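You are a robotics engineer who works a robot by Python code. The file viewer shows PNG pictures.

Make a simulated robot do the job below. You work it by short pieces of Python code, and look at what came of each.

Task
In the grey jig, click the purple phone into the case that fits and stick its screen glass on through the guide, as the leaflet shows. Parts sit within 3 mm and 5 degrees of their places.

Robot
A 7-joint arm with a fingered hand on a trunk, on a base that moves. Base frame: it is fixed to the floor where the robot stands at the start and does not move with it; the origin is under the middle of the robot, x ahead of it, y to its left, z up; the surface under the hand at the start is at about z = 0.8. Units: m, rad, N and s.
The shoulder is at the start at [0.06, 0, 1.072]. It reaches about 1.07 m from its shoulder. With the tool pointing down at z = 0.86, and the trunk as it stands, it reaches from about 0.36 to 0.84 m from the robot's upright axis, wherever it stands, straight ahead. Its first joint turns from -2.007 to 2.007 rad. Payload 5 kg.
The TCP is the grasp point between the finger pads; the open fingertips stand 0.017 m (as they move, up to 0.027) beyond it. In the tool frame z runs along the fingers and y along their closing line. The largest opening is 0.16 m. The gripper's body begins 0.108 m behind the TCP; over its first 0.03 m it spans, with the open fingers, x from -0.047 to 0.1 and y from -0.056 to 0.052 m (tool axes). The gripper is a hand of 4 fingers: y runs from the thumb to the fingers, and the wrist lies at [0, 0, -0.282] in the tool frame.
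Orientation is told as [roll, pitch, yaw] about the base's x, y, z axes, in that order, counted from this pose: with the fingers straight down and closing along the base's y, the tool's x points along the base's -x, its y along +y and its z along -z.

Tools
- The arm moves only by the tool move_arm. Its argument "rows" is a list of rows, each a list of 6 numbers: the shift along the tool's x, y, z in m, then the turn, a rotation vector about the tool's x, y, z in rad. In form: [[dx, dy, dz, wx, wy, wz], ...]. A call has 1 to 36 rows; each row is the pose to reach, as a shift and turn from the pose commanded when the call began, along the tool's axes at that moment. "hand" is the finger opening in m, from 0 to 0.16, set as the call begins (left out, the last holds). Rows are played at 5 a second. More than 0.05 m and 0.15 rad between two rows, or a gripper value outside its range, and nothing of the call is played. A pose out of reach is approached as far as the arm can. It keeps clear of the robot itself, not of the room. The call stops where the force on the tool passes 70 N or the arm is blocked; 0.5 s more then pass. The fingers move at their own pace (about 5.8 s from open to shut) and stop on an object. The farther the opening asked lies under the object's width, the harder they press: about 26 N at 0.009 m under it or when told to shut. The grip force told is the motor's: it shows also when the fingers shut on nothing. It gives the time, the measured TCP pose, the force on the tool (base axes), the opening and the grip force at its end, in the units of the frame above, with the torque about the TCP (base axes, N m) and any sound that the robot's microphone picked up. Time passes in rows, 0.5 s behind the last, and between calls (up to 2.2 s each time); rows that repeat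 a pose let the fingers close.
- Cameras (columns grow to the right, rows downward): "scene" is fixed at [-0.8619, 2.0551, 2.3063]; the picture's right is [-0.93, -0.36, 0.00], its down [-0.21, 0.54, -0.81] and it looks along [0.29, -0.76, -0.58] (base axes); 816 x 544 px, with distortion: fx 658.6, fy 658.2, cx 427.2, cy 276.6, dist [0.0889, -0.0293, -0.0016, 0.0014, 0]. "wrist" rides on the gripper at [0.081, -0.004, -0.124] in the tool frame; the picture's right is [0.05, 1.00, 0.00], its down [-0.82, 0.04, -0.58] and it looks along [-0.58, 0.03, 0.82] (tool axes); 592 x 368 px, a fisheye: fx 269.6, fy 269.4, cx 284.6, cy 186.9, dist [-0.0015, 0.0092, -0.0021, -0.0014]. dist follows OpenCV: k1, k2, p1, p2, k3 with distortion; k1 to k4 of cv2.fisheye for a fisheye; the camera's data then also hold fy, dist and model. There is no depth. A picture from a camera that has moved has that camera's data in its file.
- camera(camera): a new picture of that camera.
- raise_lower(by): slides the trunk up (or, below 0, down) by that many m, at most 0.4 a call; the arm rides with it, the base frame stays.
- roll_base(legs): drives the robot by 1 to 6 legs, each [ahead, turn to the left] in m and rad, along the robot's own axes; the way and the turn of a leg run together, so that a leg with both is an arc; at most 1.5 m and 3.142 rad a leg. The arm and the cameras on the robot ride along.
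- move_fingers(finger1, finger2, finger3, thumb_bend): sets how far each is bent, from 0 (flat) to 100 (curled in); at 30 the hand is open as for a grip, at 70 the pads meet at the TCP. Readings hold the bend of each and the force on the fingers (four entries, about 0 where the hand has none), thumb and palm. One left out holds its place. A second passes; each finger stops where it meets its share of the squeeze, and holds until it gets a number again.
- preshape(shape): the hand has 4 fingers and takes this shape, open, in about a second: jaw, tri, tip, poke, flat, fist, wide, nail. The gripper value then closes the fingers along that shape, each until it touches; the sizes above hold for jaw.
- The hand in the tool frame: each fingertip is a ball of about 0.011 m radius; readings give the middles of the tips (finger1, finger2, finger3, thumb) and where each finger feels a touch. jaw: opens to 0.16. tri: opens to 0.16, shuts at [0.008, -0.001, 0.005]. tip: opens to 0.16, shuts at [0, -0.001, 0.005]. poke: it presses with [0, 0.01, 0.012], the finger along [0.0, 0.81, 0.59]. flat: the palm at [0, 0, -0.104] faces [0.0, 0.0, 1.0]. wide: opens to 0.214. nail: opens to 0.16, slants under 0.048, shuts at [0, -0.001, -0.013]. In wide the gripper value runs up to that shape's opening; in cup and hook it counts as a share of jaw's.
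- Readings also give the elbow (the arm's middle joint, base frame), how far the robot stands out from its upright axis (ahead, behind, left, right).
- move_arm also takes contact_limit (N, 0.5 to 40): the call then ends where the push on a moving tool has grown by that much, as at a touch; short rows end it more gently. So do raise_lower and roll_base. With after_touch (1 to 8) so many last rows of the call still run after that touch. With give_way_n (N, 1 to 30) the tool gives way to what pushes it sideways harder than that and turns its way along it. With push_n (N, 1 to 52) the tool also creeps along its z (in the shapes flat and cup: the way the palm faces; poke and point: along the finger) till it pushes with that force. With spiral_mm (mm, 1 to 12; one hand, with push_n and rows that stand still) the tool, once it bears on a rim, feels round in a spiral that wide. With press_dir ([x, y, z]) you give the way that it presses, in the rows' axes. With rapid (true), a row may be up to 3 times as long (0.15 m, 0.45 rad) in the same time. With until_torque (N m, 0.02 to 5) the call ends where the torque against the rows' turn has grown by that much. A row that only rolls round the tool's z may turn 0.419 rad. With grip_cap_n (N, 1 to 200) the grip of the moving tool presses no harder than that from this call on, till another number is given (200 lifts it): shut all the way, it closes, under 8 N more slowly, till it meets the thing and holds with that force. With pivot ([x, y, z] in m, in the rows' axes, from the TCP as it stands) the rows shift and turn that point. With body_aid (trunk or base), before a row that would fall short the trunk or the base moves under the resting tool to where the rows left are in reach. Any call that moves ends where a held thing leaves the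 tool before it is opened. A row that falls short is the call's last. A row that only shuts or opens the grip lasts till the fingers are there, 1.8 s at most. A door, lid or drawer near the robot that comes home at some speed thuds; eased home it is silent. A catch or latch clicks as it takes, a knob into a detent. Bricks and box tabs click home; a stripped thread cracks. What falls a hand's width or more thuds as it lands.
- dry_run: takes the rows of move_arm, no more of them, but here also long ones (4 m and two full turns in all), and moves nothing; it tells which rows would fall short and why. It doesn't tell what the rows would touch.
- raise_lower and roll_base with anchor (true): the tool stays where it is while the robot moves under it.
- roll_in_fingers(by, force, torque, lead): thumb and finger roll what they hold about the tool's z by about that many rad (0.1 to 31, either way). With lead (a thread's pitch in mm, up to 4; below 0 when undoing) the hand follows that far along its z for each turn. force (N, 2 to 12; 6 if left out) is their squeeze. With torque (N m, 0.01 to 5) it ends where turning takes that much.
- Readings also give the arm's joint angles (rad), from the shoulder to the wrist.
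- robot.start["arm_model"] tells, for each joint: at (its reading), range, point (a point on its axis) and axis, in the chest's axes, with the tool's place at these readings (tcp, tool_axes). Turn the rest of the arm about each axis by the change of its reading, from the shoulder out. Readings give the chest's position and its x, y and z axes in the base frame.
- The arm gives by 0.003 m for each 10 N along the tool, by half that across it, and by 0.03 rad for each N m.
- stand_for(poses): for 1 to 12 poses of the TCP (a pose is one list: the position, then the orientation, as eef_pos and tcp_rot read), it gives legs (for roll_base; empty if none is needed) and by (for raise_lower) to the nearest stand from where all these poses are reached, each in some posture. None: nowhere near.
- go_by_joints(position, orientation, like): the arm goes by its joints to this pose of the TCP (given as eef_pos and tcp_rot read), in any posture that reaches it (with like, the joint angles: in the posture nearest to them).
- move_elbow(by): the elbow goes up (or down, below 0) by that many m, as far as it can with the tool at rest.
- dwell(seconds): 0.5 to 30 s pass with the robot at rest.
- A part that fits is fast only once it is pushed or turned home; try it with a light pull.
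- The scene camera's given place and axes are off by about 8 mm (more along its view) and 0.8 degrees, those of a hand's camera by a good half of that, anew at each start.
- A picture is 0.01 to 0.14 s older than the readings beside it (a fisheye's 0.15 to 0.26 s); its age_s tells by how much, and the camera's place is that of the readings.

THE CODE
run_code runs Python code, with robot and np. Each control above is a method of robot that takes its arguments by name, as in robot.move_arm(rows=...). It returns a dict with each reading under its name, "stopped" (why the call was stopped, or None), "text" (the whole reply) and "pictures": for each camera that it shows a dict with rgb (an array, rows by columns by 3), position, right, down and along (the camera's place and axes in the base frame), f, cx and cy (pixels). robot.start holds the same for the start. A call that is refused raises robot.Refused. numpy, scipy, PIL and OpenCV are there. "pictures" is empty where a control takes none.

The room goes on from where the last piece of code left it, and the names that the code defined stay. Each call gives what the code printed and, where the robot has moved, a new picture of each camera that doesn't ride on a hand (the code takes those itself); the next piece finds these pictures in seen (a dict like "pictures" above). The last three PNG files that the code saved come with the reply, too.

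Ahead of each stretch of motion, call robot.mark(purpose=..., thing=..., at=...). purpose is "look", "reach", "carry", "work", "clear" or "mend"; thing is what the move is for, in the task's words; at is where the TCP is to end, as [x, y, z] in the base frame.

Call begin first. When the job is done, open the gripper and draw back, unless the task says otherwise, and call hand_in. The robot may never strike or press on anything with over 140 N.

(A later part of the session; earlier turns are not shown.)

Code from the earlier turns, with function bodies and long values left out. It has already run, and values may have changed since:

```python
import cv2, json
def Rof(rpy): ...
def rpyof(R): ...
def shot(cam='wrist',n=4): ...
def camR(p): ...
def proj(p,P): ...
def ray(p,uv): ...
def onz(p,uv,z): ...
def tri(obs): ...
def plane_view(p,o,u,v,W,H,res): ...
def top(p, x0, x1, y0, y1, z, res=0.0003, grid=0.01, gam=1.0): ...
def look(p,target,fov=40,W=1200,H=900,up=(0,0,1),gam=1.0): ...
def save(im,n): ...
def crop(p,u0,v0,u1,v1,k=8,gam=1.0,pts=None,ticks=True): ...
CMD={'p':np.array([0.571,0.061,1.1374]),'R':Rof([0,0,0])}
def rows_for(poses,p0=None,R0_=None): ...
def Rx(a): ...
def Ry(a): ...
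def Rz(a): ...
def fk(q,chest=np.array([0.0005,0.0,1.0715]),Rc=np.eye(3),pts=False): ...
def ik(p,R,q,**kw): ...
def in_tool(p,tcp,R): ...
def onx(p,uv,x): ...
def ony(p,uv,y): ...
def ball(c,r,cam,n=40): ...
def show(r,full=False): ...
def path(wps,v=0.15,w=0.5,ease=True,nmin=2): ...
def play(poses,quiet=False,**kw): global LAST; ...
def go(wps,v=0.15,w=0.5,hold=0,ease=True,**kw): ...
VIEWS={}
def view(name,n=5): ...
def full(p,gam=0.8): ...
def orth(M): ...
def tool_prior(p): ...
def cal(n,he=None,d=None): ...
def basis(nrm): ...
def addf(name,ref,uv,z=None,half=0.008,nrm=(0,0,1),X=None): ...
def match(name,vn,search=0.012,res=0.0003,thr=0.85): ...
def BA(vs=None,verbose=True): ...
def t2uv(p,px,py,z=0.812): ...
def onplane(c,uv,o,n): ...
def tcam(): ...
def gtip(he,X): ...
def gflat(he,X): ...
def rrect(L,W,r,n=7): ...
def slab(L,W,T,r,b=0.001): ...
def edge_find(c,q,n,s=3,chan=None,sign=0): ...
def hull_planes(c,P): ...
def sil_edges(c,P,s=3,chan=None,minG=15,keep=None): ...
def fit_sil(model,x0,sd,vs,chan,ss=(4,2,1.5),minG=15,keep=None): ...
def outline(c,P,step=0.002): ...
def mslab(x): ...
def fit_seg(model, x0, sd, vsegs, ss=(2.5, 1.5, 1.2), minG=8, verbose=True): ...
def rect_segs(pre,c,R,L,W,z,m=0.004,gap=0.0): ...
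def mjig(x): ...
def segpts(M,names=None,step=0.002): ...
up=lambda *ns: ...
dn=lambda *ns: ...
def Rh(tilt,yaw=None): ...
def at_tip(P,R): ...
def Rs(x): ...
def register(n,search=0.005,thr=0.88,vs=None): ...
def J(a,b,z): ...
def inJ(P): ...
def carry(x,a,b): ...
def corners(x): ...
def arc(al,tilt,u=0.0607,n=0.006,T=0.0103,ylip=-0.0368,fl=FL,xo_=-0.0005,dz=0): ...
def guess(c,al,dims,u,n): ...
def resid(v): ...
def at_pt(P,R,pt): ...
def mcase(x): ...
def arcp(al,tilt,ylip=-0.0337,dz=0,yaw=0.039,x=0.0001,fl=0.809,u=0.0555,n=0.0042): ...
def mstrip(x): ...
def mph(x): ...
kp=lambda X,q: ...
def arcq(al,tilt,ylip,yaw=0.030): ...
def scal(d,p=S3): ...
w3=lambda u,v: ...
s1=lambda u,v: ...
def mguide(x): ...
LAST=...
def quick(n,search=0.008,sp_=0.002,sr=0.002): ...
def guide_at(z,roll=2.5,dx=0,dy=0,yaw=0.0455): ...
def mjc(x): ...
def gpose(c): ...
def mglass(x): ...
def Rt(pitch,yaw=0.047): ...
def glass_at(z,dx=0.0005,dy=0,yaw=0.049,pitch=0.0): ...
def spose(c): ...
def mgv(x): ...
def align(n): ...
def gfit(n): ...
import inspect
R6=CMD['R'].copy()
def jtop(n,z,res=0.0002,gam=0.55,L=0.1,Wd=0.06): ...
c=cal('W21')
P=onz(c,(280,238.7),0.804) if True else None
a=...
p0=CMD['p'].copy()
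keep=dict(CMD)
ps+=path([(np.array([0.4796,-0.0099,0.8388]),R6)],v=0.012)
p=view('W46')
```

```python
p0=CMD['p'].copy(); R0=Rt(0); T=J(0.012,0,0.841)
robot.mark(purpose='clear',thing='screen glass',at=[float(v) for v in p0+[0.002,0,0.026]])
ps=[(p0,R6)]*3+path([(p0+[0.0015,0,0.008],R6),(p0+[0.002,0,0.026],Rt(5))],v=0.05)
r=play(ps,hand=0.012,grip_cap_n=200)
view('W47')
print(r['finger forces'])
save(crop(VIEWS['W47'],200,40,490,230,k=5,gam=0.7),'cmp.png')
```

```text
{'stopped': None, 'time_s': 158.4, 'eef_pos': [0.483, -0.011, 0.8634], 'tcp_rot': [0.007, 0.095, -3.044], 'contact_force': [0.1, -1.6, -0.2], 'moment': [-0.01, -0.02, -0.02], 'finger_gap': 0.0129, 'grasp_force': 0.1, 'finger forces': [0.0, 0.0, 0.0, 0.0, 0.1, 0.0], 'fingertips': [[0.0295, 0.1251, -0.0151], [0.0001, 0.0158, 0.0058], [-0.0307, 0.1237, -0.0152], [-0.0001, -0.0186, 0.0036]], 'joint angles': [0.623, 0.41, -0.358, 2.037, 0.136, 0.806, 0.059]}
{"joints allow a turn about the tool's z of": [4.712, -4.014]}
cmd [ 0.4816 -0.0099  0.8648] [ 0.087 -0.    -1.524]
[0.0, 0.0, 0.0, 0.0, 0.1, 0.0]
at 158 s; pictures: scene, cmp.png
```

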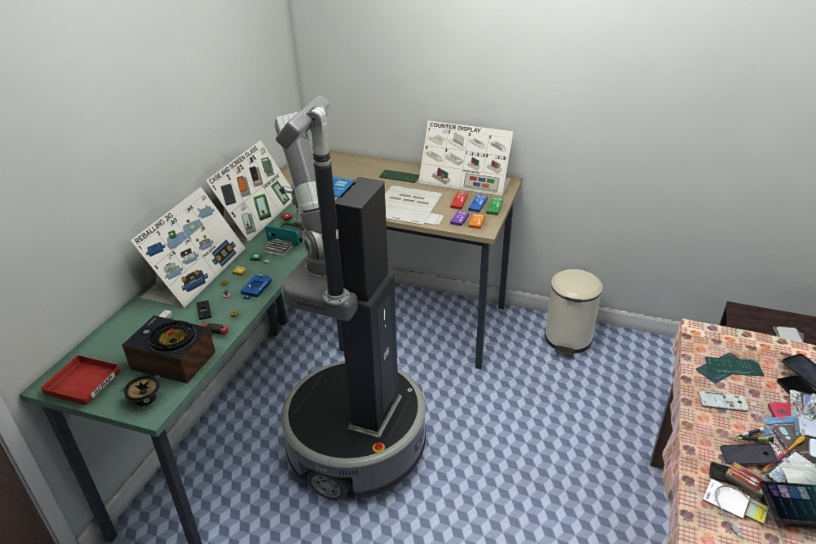

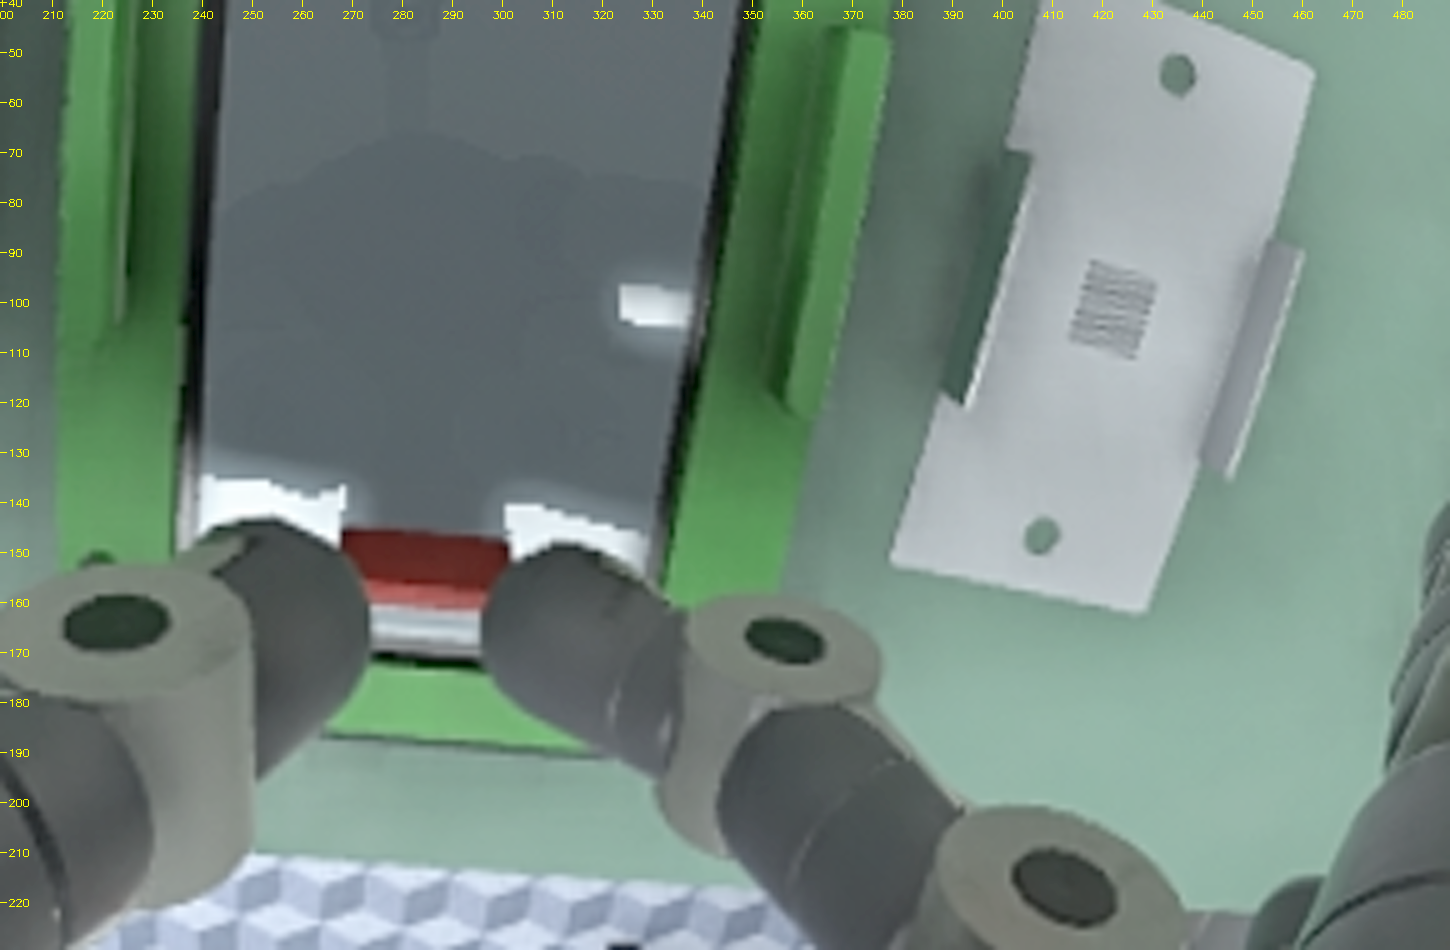

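```python
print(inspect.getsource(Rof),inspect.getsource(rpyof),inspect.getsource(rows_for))
R0=np.diag([-1.,1.,-1.])
print(np.round(rpyof(CMD['R']),3), np.round(Rt(6)-R6,5))
used=set()
for k,v in list(globals().items()):
    if callable(v) and getattr(v,'__module__',None)==go.__module__ and hasattr(v,'__code__'):
        for nm in v.__code__.co_names:
            if nm in ('T','P','F','a','p','r','c','x','n','t','f','im','th','names','p0','ps','keep','R6','k','i'): used.add((k,nm))
print(sorted(used))
print(LAST['text'])
VIEWS['W47'].pop('prior',None)
quick('W47')
save(full(VIEWS['W47']),'f.png')
save(np.hstack([jtop('W26',0.8225),jtop('W47',0.8225),jtop('W47',0.818)]),'t1.png')
```

```text
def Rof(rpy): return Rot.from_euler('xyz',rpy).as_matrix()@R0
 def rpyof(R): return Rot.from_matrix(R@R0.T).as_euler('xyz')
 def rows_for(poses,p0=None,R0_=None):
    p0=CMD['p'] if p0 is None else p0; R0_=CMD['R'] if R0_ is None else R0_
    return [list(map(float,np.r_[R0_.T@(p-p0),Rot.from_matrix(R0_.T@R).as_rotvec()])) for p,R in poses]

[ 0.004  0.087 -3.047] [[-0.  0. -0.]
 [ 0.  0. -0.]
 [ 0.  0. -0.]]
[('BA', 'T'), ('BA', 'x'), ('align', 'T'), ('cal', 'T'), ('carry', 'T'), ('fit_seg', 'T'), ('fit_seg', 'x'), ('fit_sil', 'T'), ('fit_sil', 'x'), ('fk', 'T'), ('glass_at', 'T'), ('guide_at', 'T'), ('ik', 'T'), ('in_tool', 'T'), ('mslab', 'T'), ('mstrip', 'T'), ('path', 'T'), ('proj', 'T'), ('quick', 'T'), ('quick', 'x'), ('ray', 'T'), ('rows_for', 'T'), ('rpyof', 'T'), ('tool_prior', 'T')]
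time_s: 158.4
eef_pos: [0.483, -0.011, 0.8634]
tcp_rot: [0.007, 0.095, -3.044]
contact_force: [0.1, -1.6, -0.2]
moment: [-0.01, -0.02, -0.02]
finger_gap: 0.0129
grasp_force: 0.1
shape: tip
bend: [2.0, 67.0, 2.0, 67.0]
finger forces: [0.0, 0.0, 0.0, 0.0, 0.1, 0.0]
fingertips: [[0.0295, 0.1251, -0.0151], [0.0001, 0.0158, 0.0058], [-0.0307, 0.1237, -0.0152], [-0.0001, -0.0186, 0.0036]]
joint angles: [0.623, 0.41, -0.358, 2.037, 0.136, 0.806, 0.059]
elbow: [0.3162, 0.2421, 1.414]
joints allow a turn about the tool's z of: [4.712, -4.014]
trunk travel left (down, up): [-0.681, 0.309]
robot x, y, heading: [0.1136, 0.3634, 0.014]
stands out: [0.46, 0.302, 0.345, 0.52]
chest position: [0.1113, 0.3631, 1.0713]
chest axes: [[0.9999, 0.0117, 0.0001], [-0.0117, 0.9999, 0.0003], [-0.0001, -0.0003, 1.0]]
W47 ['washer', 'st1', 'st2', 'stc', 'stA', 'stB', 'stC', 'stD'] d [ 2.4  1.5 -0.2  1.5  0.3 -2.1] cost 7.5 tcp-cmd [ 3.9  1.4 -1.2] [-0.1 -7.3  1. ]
at 158 s; pictures: f.png, t1.png
```

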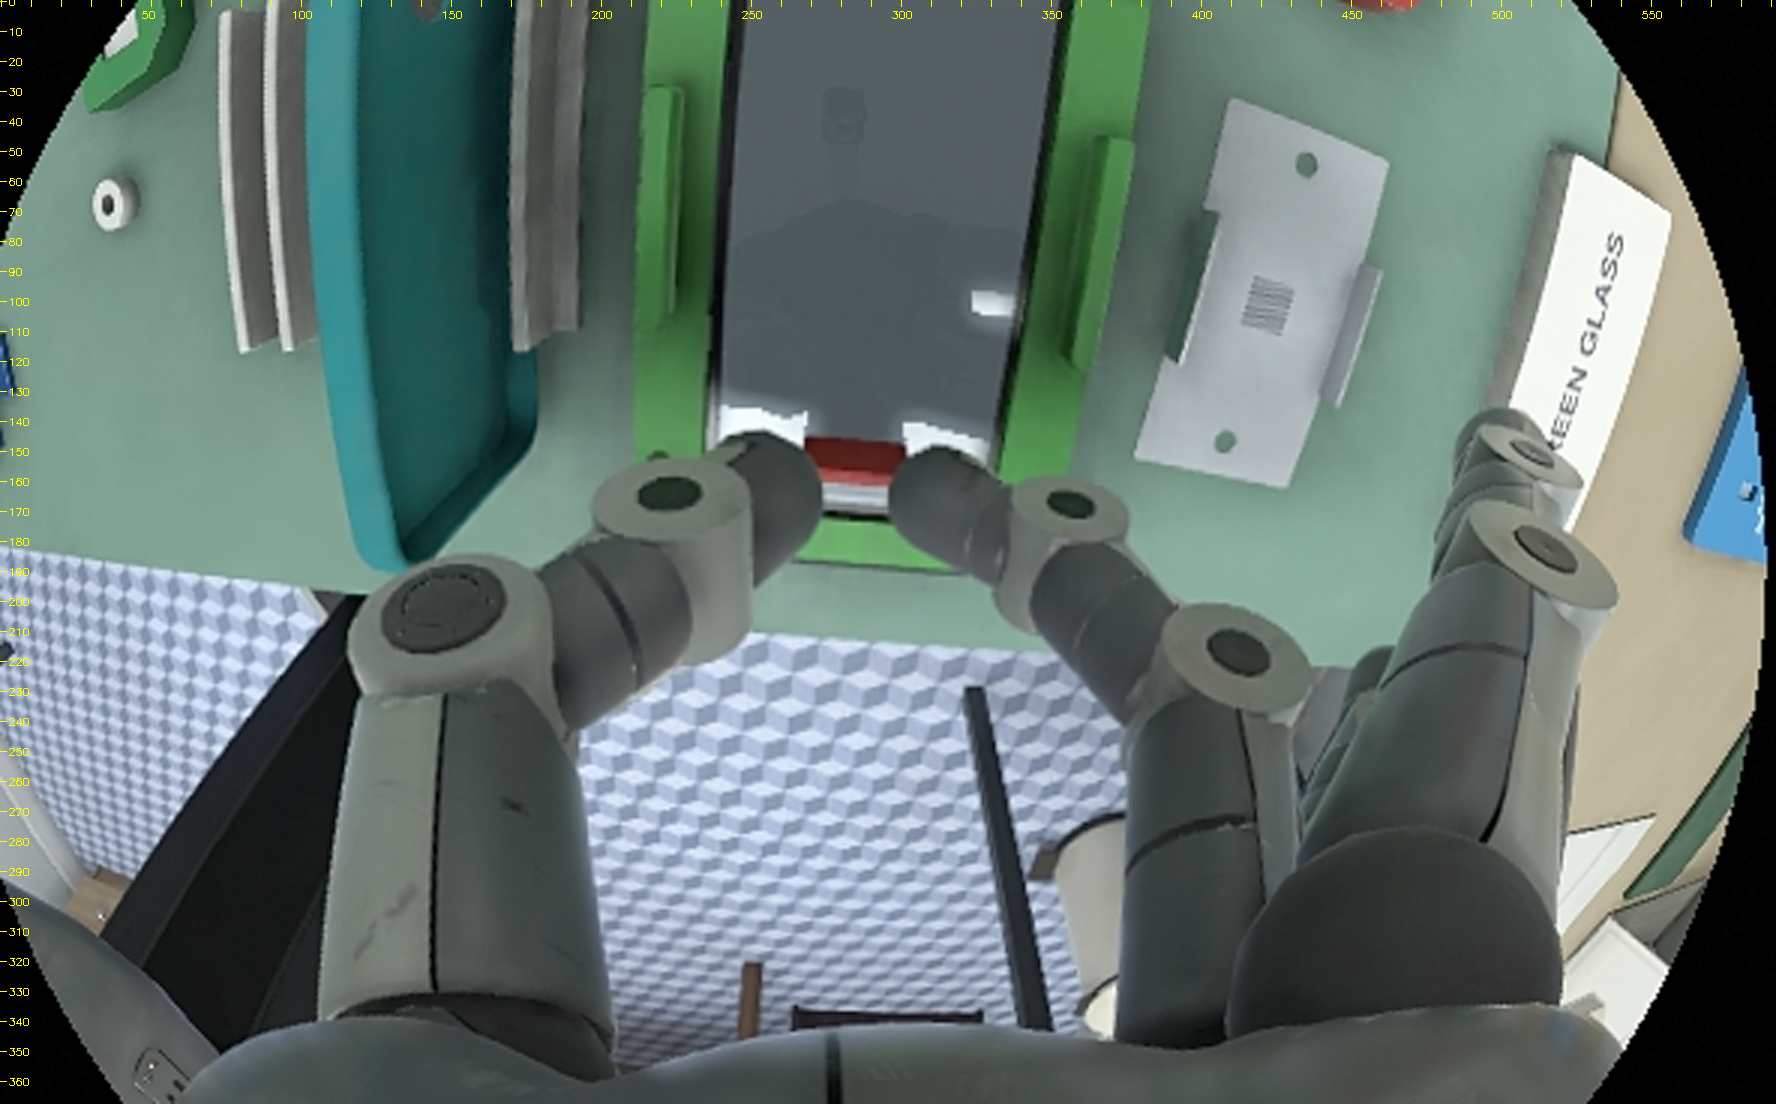

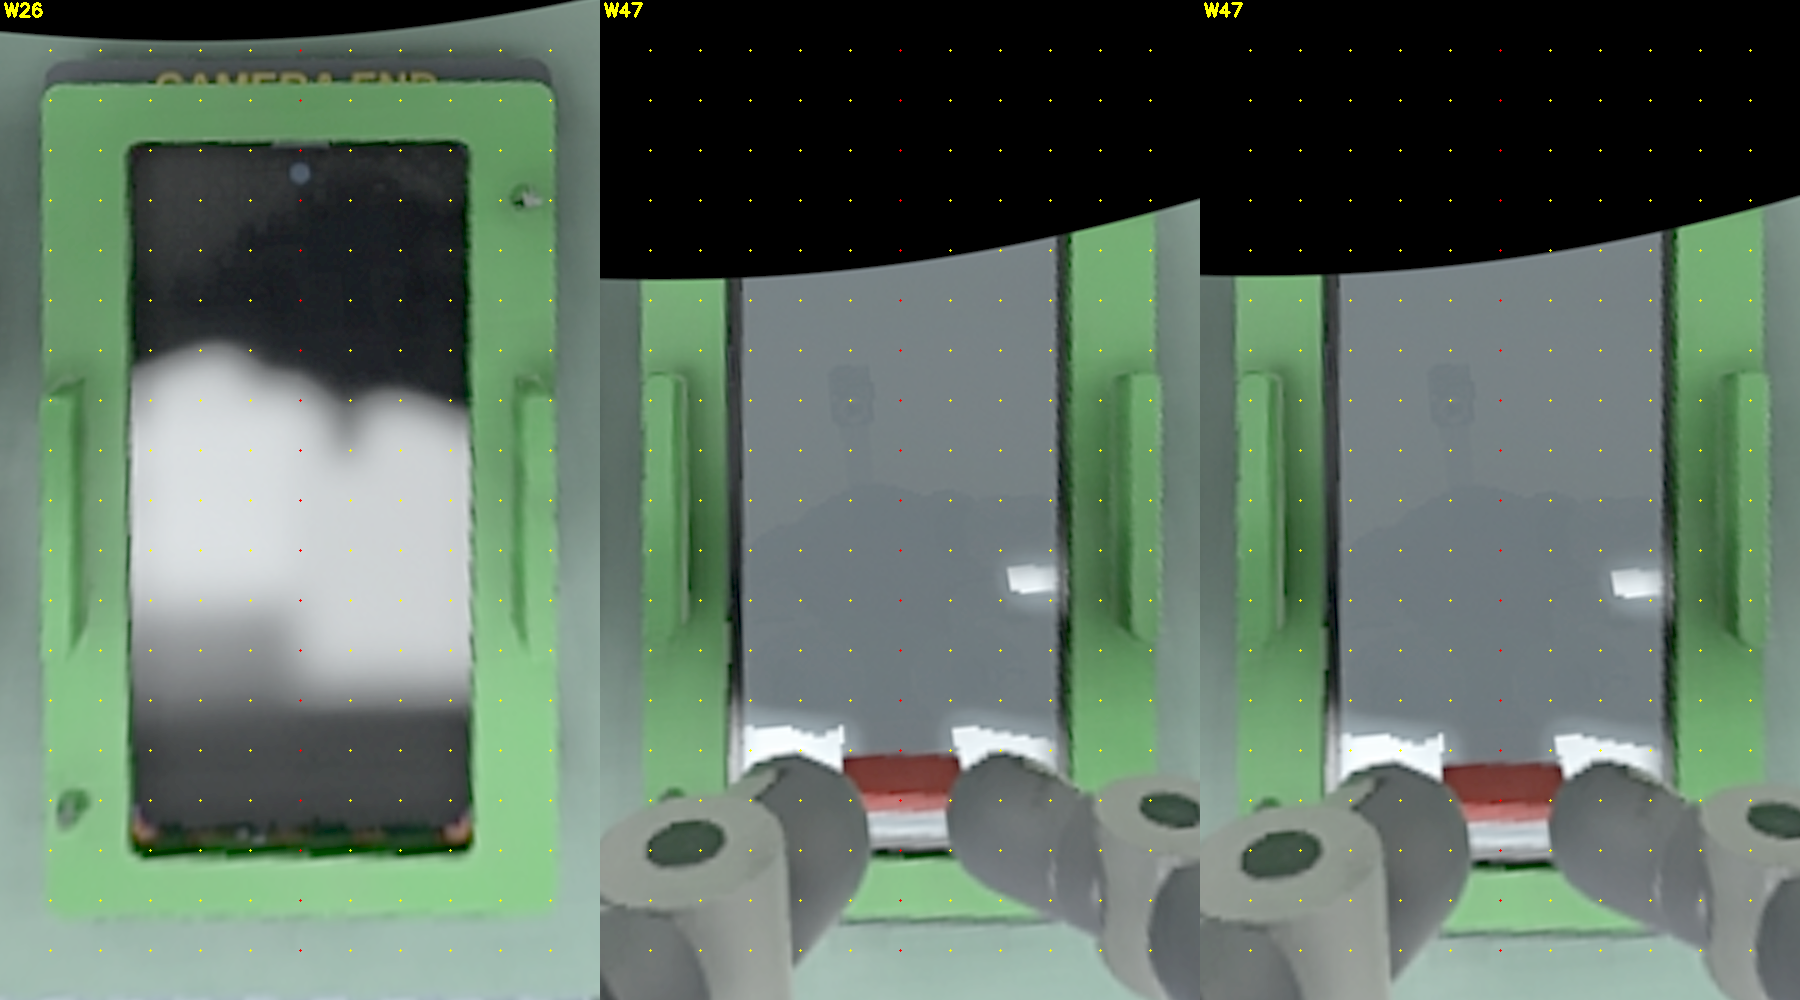

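```python
c=cal('W47')
for uv,xs in (((116,205),0.012),((107,330),0.012),((197,165),0.012)):
    d=c['R'].T@ray(c,uv); o=c['R'].T@(c['position']-c['tcp']); d=d.ravel()
    for xx in (xs,0.0):
        print(uv,xx,np.round(o+d*(xx-o[0])/d[0],4))
Rp=Rof([0,0,0.047-np.pi]); Tp=J(0.0,0,0.8405)-np.array([0.003,0.002,0])
wps=[(Tp+[-0.018,0,0.021],Rp),(Tp,Rp)]
ps=path(wps,v=0.06)
for q in ps: print(np.round(inJ(q[0]),4),np.round(rpyof(q[1]),3))
print(robot.dry_run(rows=rows_for(ps))['text'])
save(np.hstack([top(cal(n),0.44,0.63,0.04,0.14,0.879,res=0.0002,gam=0.7) for n in ('W26','W17','W47')]),'t1.png')
```

```text
(116, 205) 0.012 [ 0.012  -0.0701 -0.0505]
(116, 205) 0.0 [ 0.     -0.0821 -0.037 ]
(107, 330) 0.012 [ 0.012  -0.0484 -0.1028]
(107, 330) 0.0 [ 0.     -0.0565 -0.0987]
(197, 165) 0.012 [ 0.012  -0.0421 -0.0175]
(197, 165) 0.0 [ 0.    -0.049  0.002]
[-0.0505  0.0001  0.8648] [ 0.004  0.079 -3.052]
[-0.0438 -0.0001  0.8646] [ 0.002  0.055 -3.065]
[-0.0335 -0.0005  0.8637] [ 0.001  0.021 -3.083]
[-0.0228 -0.001   0.8619] [ 0.     0.001 -3.094]
[-0.0138 -0.0014  0.8571] [ 0.     0.    -3.095]
[-0.0074 -0.0017  0.8487] [ 0.     0.    -3.095]
[-0.0041 -0.0018  0.8426] [ 0.     0.    -3.095]
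[-0.0031 -0.0019  0.8405] [ 0.     0.    -3.095]
every row is in reach
fingertips at the last pose, as now bent (base frame): [[0.569, -0.132, 0.856], [0.534, -0.025, 0.835], [0.509, -0.134, 0.856], [0.532, 0.009, 0.837]]
at 158 s; pictures: scene, t1.png
```

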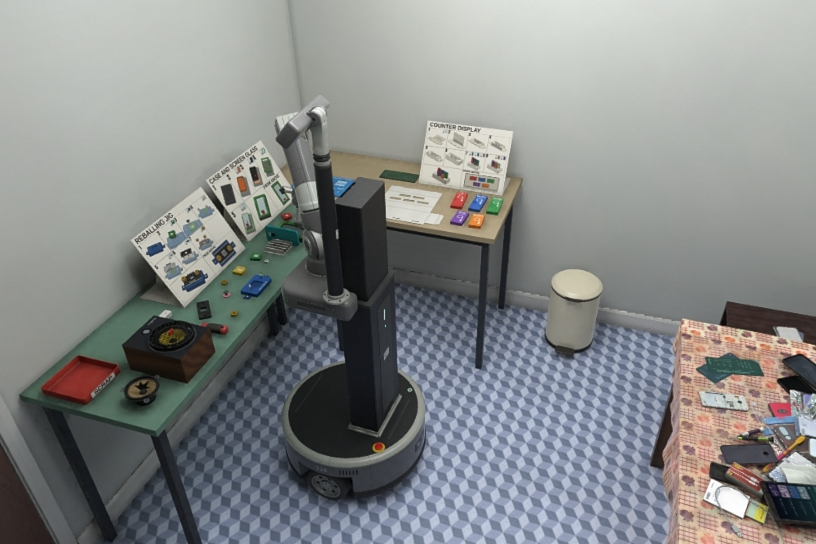

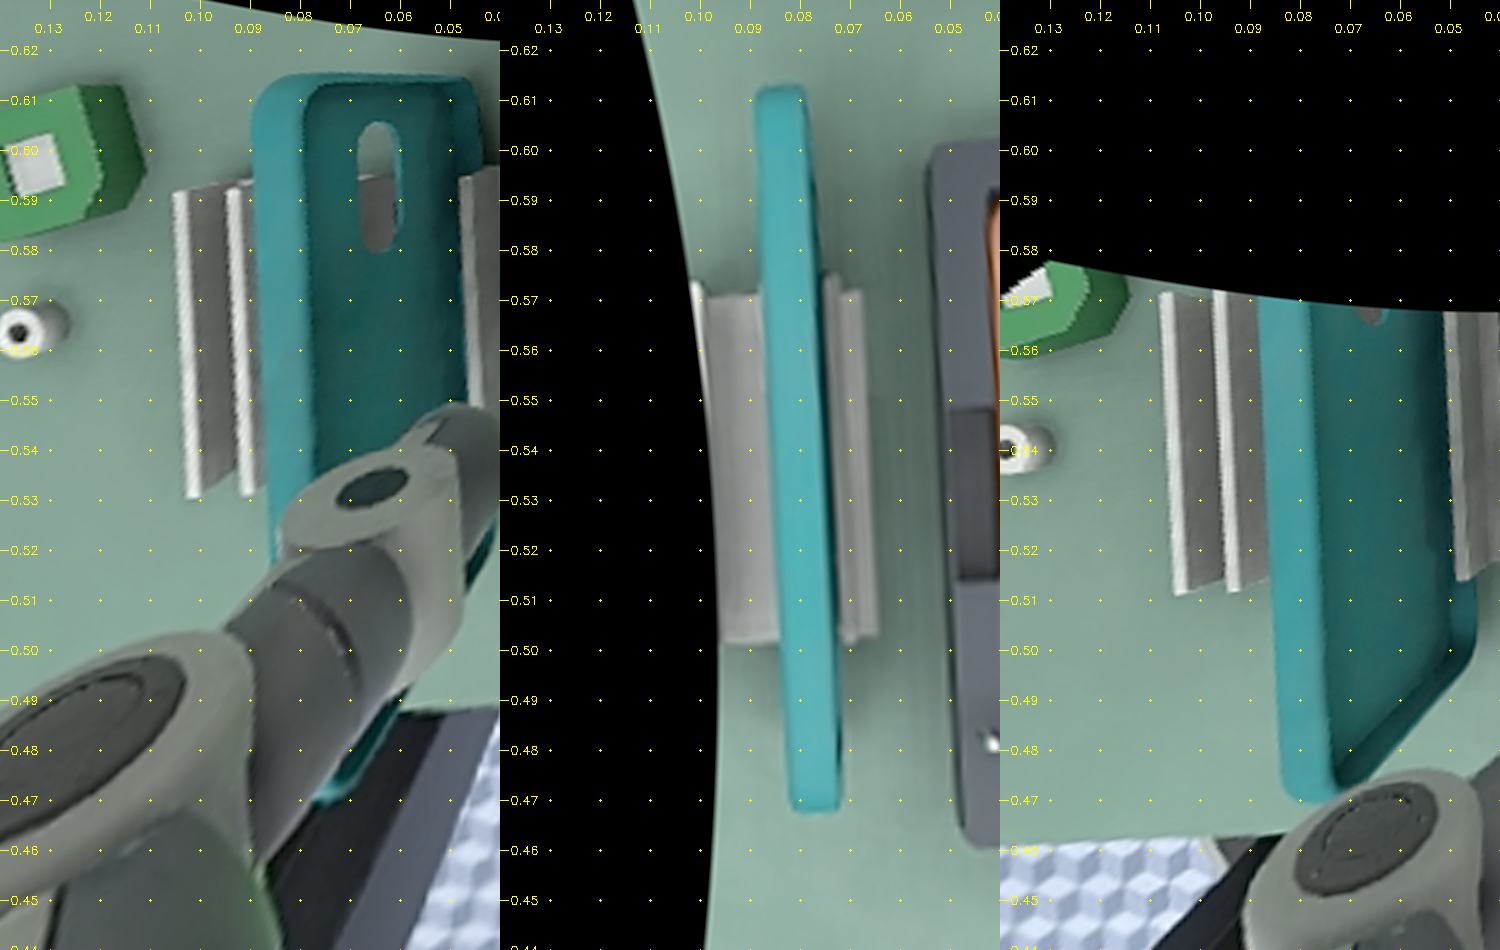

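```python
robot.mark(purpose='reach',thing='screen glass',at=[float(v) for v in Tp])
r=play(ps)
if not r['stopped'] and abs(r['contact_force'][1])<3 and r['contact_force'][2]<8:
    robot.mark(purpose='work',thing='screen glass',at=[float(v) for v in Tp-[0,0,0.004]])
    r=play([(Tp,Rp)]*25,push_n=20)
    print(r['text'])
p=view('W48'); p['loaded']=True
save(full(VIEWS['W48']),'f.png')
```

```text
{'stopped': None, 'time_s': 160.3, 'eef_pos': [0.5328, -0.0096, 0.8415], 'tcp_rot': [0.001, -0.001, -3.094], 'contact_force': [-0.4, -0.5, -0.8], 'moment': [0.01, 0.02, 0.01], 'finger_gap': 0.0129, 'grasp_force': 0.0, 'finger forces': [0.1, 0.0, 0.0, 0.1, 0.0, 0.0], 'fingertips': [[0.0295, 0.1251, -0.0151], [0.0001, 0.0158, 0.0058], [-0.0307, 0.1237, -0.0152], [-0.0001, -0.0186, 0.0036]], 'joint angles': [0.501, 0.55, -0.386, 1.888, 0.058, 0.881, 0.257]}
{"joints allow a turn about the tool's z of": [4.363, -4.014]}
cmd [ 0.5314 -0.0098  0.8405] [ 0.     0.    -3.095]
{'stopped': None, 'time_s': 165.5, 'eef_pos': [0.5323, -0.012, 0.8372], 'tcp_rot': [-0.001, 0.004, -3.092], 'contact_force': [1.1, -3.6, 19.2], 'moment': [0.23, 0.03, -0.02], 'finger_gap': 0.0119, 'grasp_force': 0.1, 'finger forces': [0.0, 2.3, 0.1, 0.0, 16.8, 0.0], 'fingertips': [[0.0301, 0.1236, -0.0135], [0.0002, 0.0173, 0.0069], [-0.0307, 0.1237, -0.0152], [-0.0007, -0.0186, 0.0048]], 'joint angles': [0.511, 0.562, -0.38, 1.881, 0.068, 0.878, 0.246]}
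{'mean force': [-0.22, -0.79, 18.96], 'touch': [None, [-0.0025, 0.0181, 0.0159], None, [-0.0036, -0.0207, 0.019]], "joints allow a turn about the tool's z of": [4.363, -4.014]}
cmd [ 0.5323 -0.012   0.8372] [ 0.     0.    -3.095]
time_s: 165.5
eef_pos: [0.5323, -0.012, 0.8372]
tcp_rot: [-0.001, 0.004, -3.092]
contact_force: [1.1, -3.6, 19.2]
mean force: [-0.22, -0.79, 18.96]
moment: [0.23, 0.03, -0.02]
finger_gap: 0.0119
grasp_force: 0.1
shape: tip
bend: [1.0, 67.0, 2.0, 67.0]
finger forces: [0.0, 2.3, 0.1, 0.0, 16.8, 0.0]
fingertips: [[0.0301, 0.1236, -0.0135], [0.0002, 0.0173, 0.0069], [-0.0307, 0.1237, -0.0152], [-0.0007, -0.0186, 0.0048]]
touch: [-, [-0.0025, 0.0181, 0.0159], -, [-0.0036, -0.0207, 0.019]]
joint angles: [0.511, 0.562, -0.38, 1.881, 0.068, 0.878, 0.246]
elbow: [0.3734, 0.2389, 1.3808]
joints allow a turn about the tool's z of: [4.363, -4.014]
trunk travel left (down, up): [-0.681, 0.309]
robot x, y, heading: [0.1136, 0.3634, 0.014]
stands out: [0.523, 0.302, 0.345, 0.521]
chest position: [0.1103, 0.3628, 1.0722]
chest axes: [[0.9999, 0.0117, 0.0007], [-0.0117, 0.9999, -0.0004], [-0.0007, 0.0004, 1.0]]
at 166 s; pictures: scene, f.png
```

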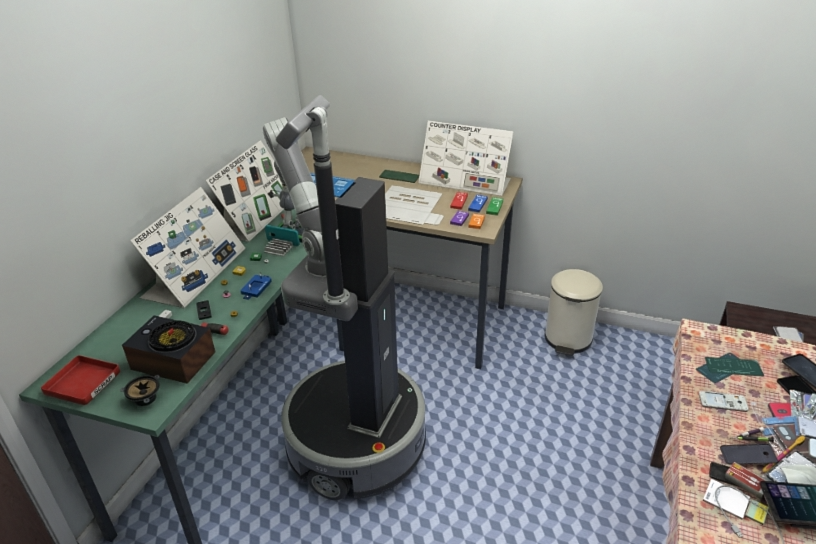

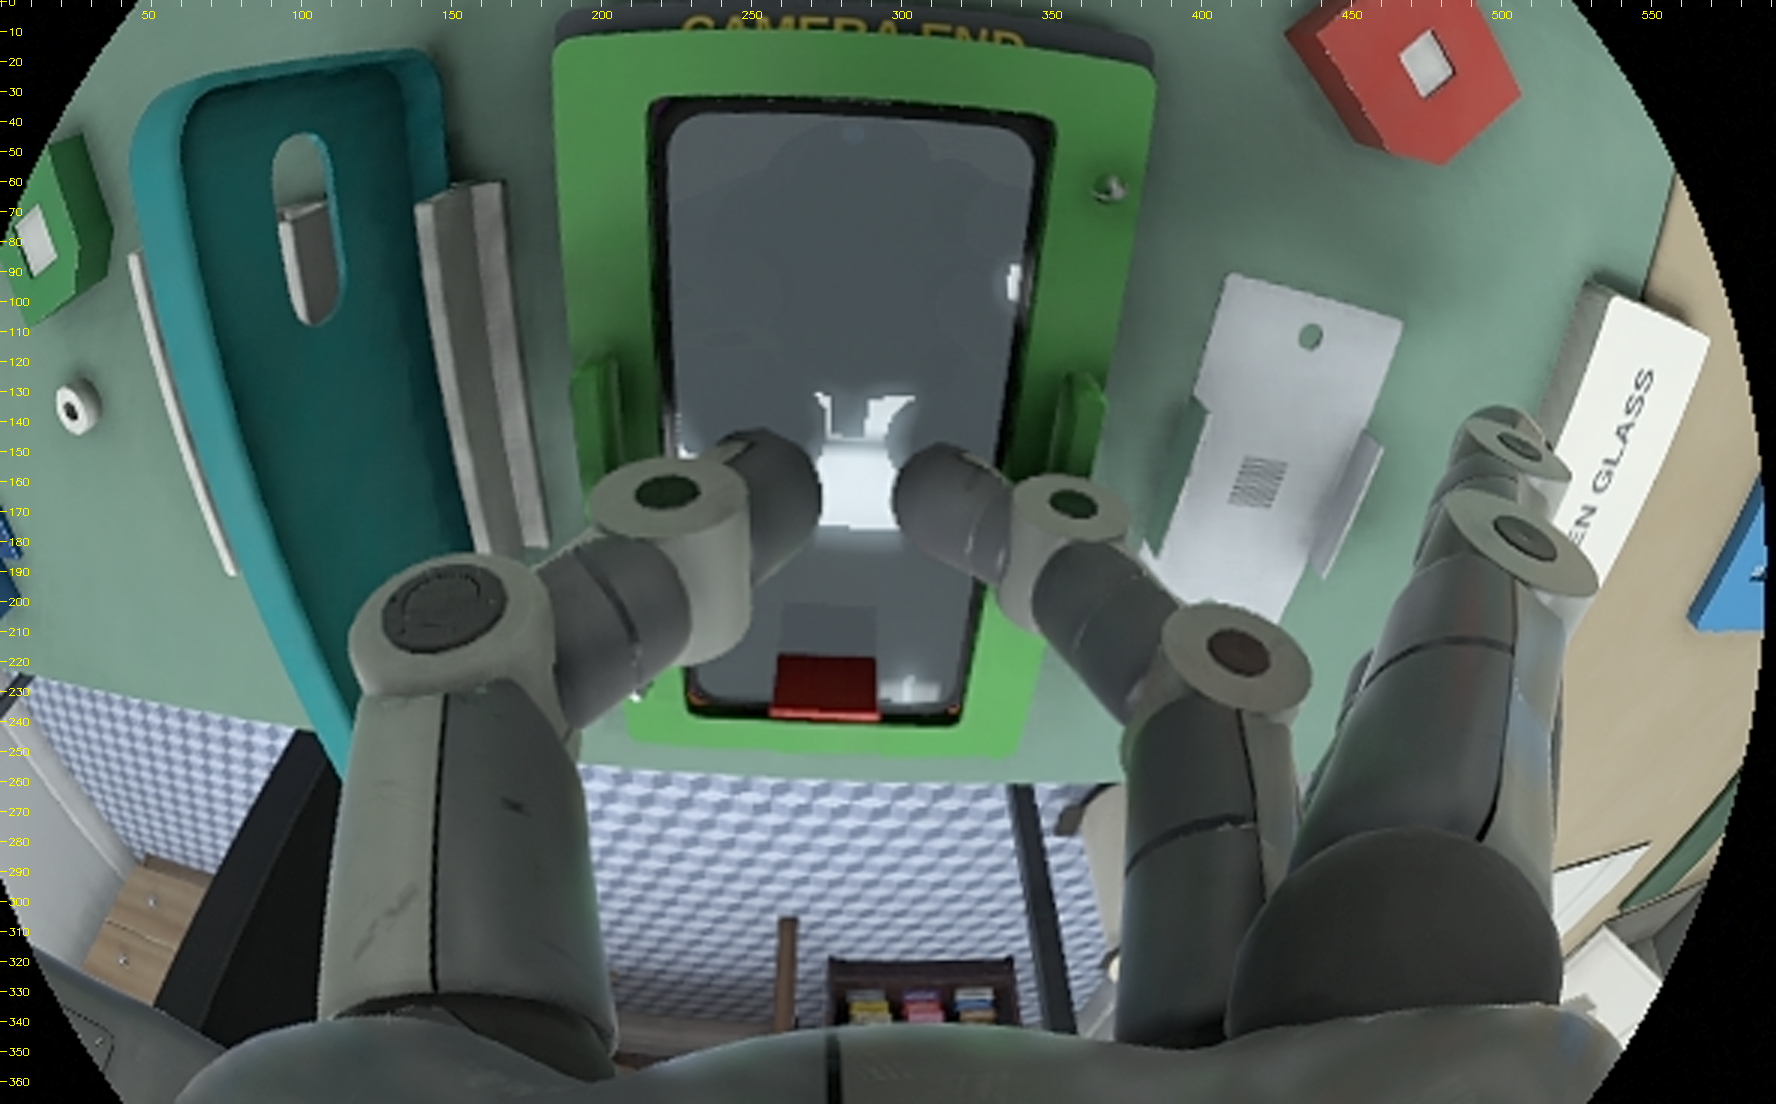

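```python
CMD['p']=np.array([0.5314,-0.0098,0.8295])
robot.mark(purpose='clear',thing='screen glass',at=[0.5314,-0.0098,0.885])
r=go([(np.array([0.5314,-0.0098,0.885]),Rp)],v=0.08)
print(r['text'])
view('W49'); quick('W49')
save(full(VIEWS['W49']),'f.png')
save(np.hstack([jtop('W26',0.8225),jtop('W49',0.8225),jtop('W49',0.818)]),'t1.png')
```

```text
{'stopped': None, 'time_s': 167.1, 'eef_pos': [0.5321, -0.0091, 0.8839], 'tcp_rot': [0.002, 0.0, -3.094], 'contact_force': [0.0, -0.1, 0.2], 'moment': [0.0, 0.01, 0.01], 'finger_gap': 0.0115, 'grasp_force': 0.1, 'finger forces': [0.1, 0.1, 0.0, 0.1, 0.1, 0.0], 'fingertips': [[0.0301, 0.1236, -0.0135], [0.0002, 0.0173, 0.0069], [-0.0307, 0.1237, -0.0152], [-0.0007, -0.0186, 0.0048]], 'joint angles': [0.476, 0.478, -0.415, 1.874, -0.007, 0.979, 0.257]}
{"joints allow a turn about the tool's z of": [4.363, -4.014]}
cmd [ 0.5314 -0.0098  0.885 ] [ 0.     0.    -3.095]
time_s: 167.1
eef_pos: [0.5321, -0.0091, 0.8839]
tcp_rot: [0.002, 0.0, -3.094]
contact_force: [0.0, -0.1, 0.2]
moment: [0.0, 0.01, 0.01]
finger_gap: 0.0115
grasp_force: 0.1
shape: tip
bend: [1.0, 67.0, 2.0, 67.0]
finger forces: [0.1, 0.1, 0.0, 0.1, 0.1, 0.0]
fingertips: [[0.0301, 0.1236, -0.0135], [0.0002, 0.0173, 0.0069], [-0.0307, 0.1237, -0.0152], [-0.0007, -0.0186, 0.0048]]
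joint angles: [0.476, 0.478, -0.415, 1.874, -0.007, 0.979, 0.257]
elbow: [0.3522, 0.2588, 1.4007]
joints allow a turn about the tool's z of: [4.363, -4.014]
trunk travel left (down, up): [-0.681, 0.309]
robot x, y, heading: [0.1136, 0.3634, 0.014]
stands out: [0.522, 0.302, 0.345, 0.517]
chest position: [0.1119, 0.3633, 1.0721]
chest axes: [[0.9999, 0.0117, 0.0], [-0.0117, 0.9999, 0.0], [0.0, 0.0, 1.0]]
W49 ['washer', 'green', 'red', 'st1', 'st2', 'stc', 'stA', 'stC', 'stD', 'jigd'] d [ 1.3  1.  -2.   0.1 -0.4 -0.6] cost 15.9 tcp-cmd [ 2.   2.  -3.3] [-1.7 -1.6 -0. ]
at 167 s; pictures: scene, f.png, t1.png
```

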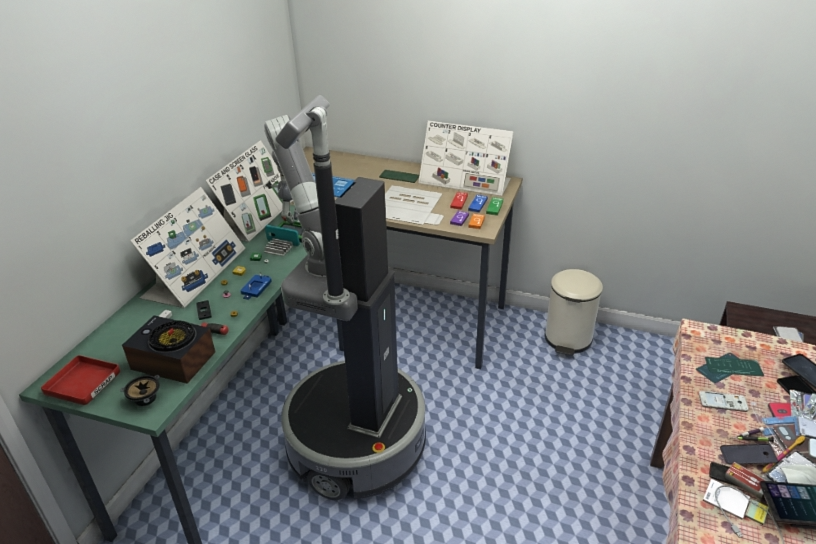

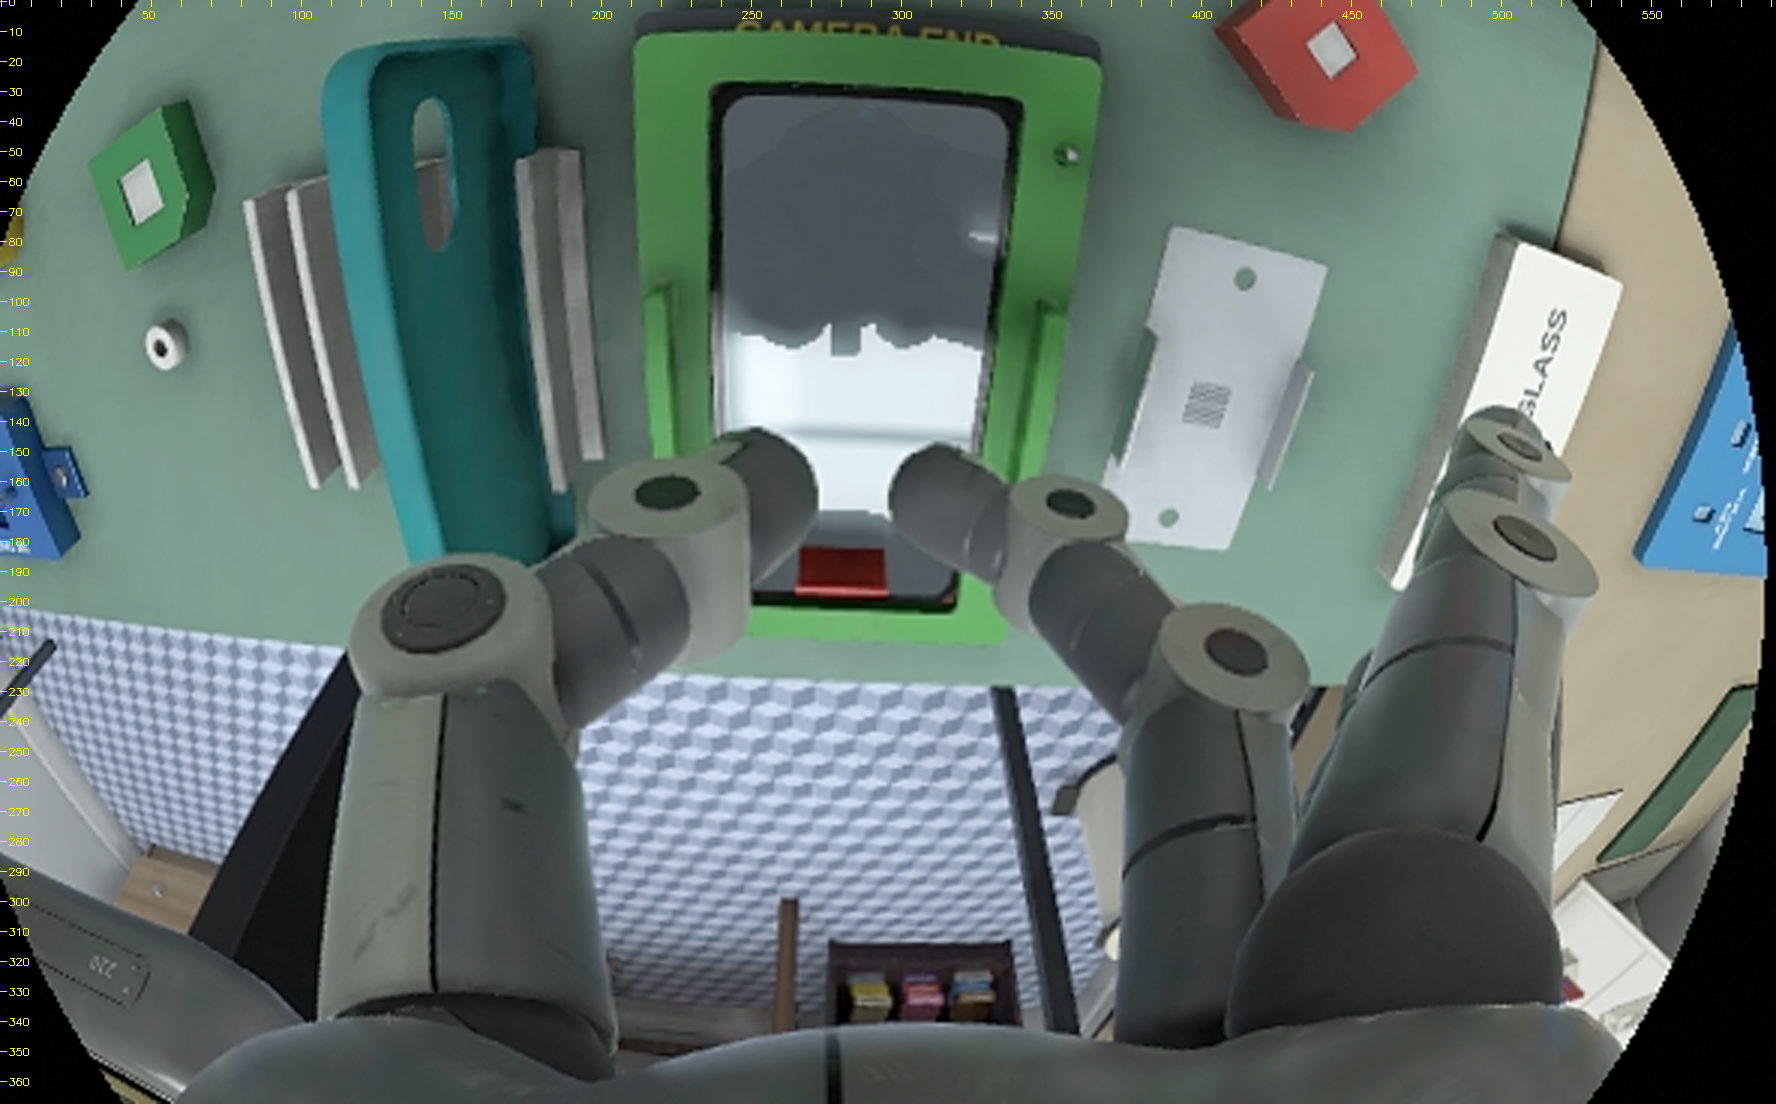

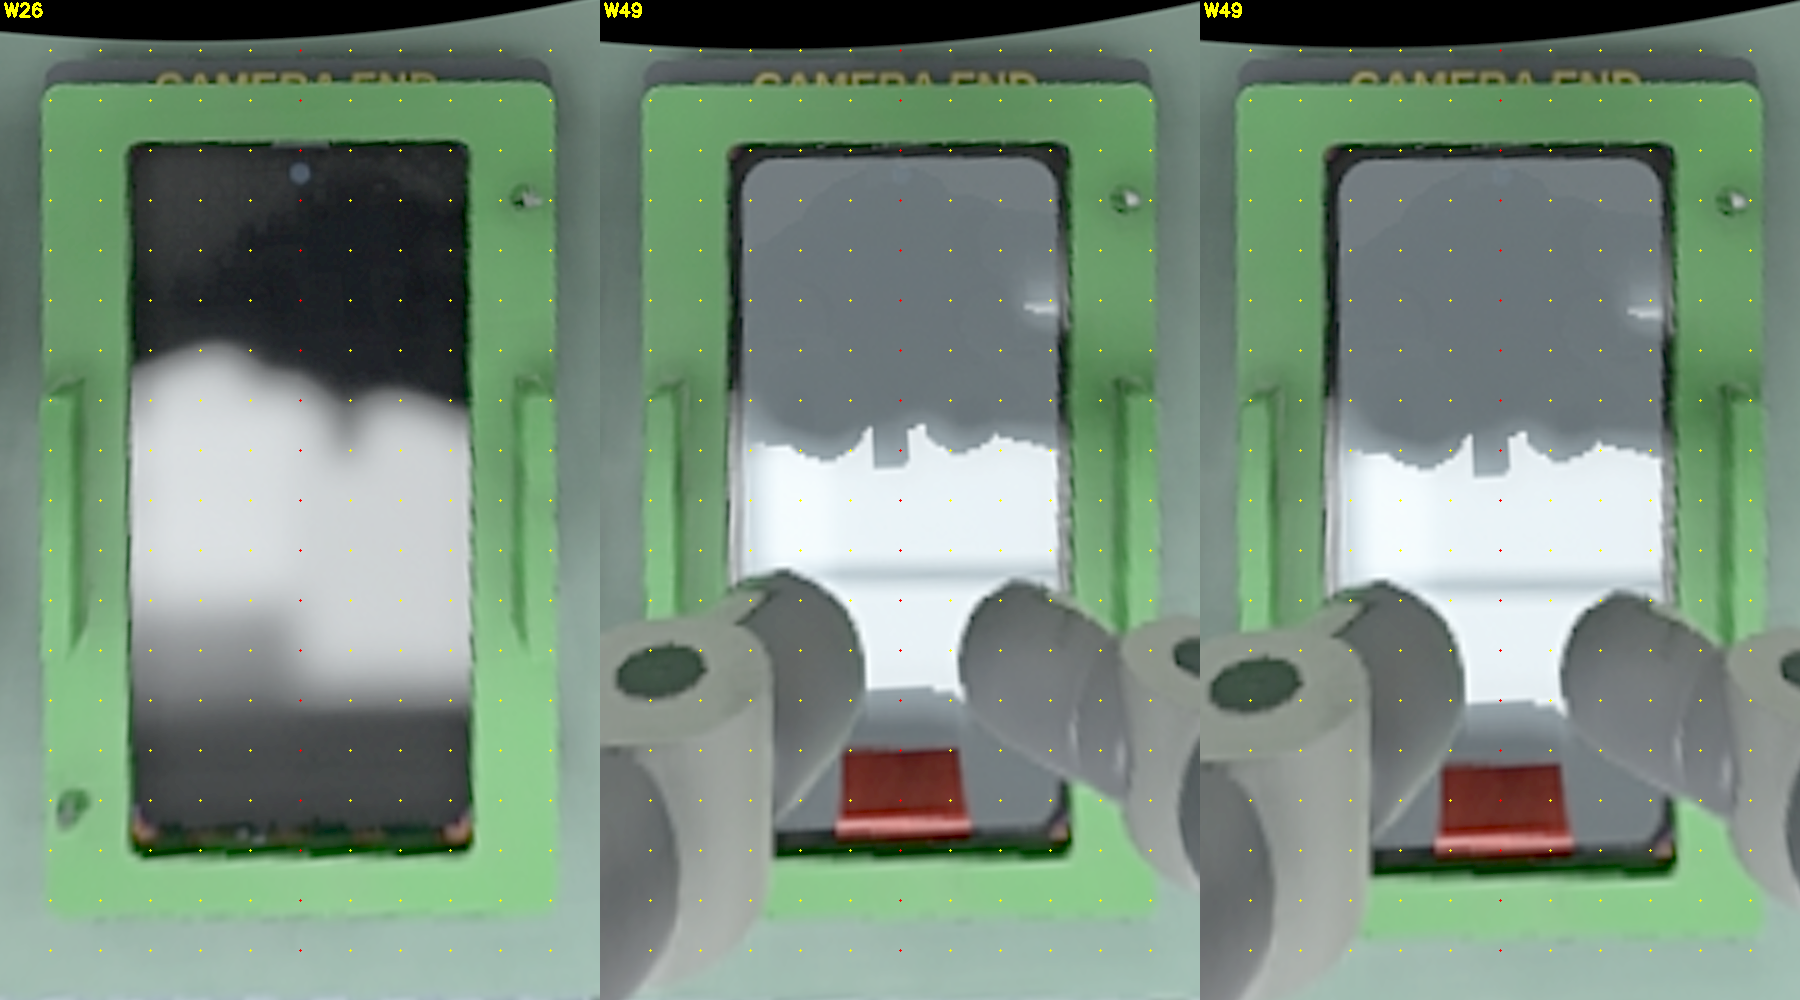

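```python
robot.mark(purpose='clear',thing='screen glass',at=[0.52,-0.012,1.02])
r=go([(np.array([0.529,-0.011,0.95]),Rp),(np.array([0.52,-0.012,1.02]),Rp)],v=0.065,hand=0.08)
view('W50')
save(full(VIEWS['W50']),'f.png')
s0=robot.start['pictures']['scene']['rgb']; s1=shot('scene')['rgb']
save(np.vstack([cv2.resize(s[110:430,10:530],None,fx=2.6,fy=2.6,interpolation=cv2.INTER_CUBIC) for s in (s0,s1)]),'s.png')
```

```text
{'stopped': None, 'time_s': 170.2, 'eef_pos': [0.5204, -0.0117, 1.0196], 'tcp_rot': [0.002, 0.0, -3.094], 'contact_force': [0.0, 0.0, 0.2], 'moment': [-0.01, 0.03, -0.01], 'finger_gap': 0.0792, 'grasp_force': 0.1, 'finger forces': [0.1, 0.0, 0.0, 0.0, 0.0, 0.0], 'fingertips': [[0.0301, 0.1236, -0.0135], [0.0001, 0.0496, 0.0066], [-0.0307, 0.1237, -0.0152], [0.0005, -0.052, 0.0051]], 'joint angles': [0.44, 0.293, -0.471, 1.747, -0.23, 1.337, 0.202]}
{"joints allow a turn about the tool's z of": [4.538, -3.316]}
cmd [ 0.52  -0.012  1.02 ] [ 0.     0.    -3.095]
at 170 s; pictures: scene, f.png, s.png
```

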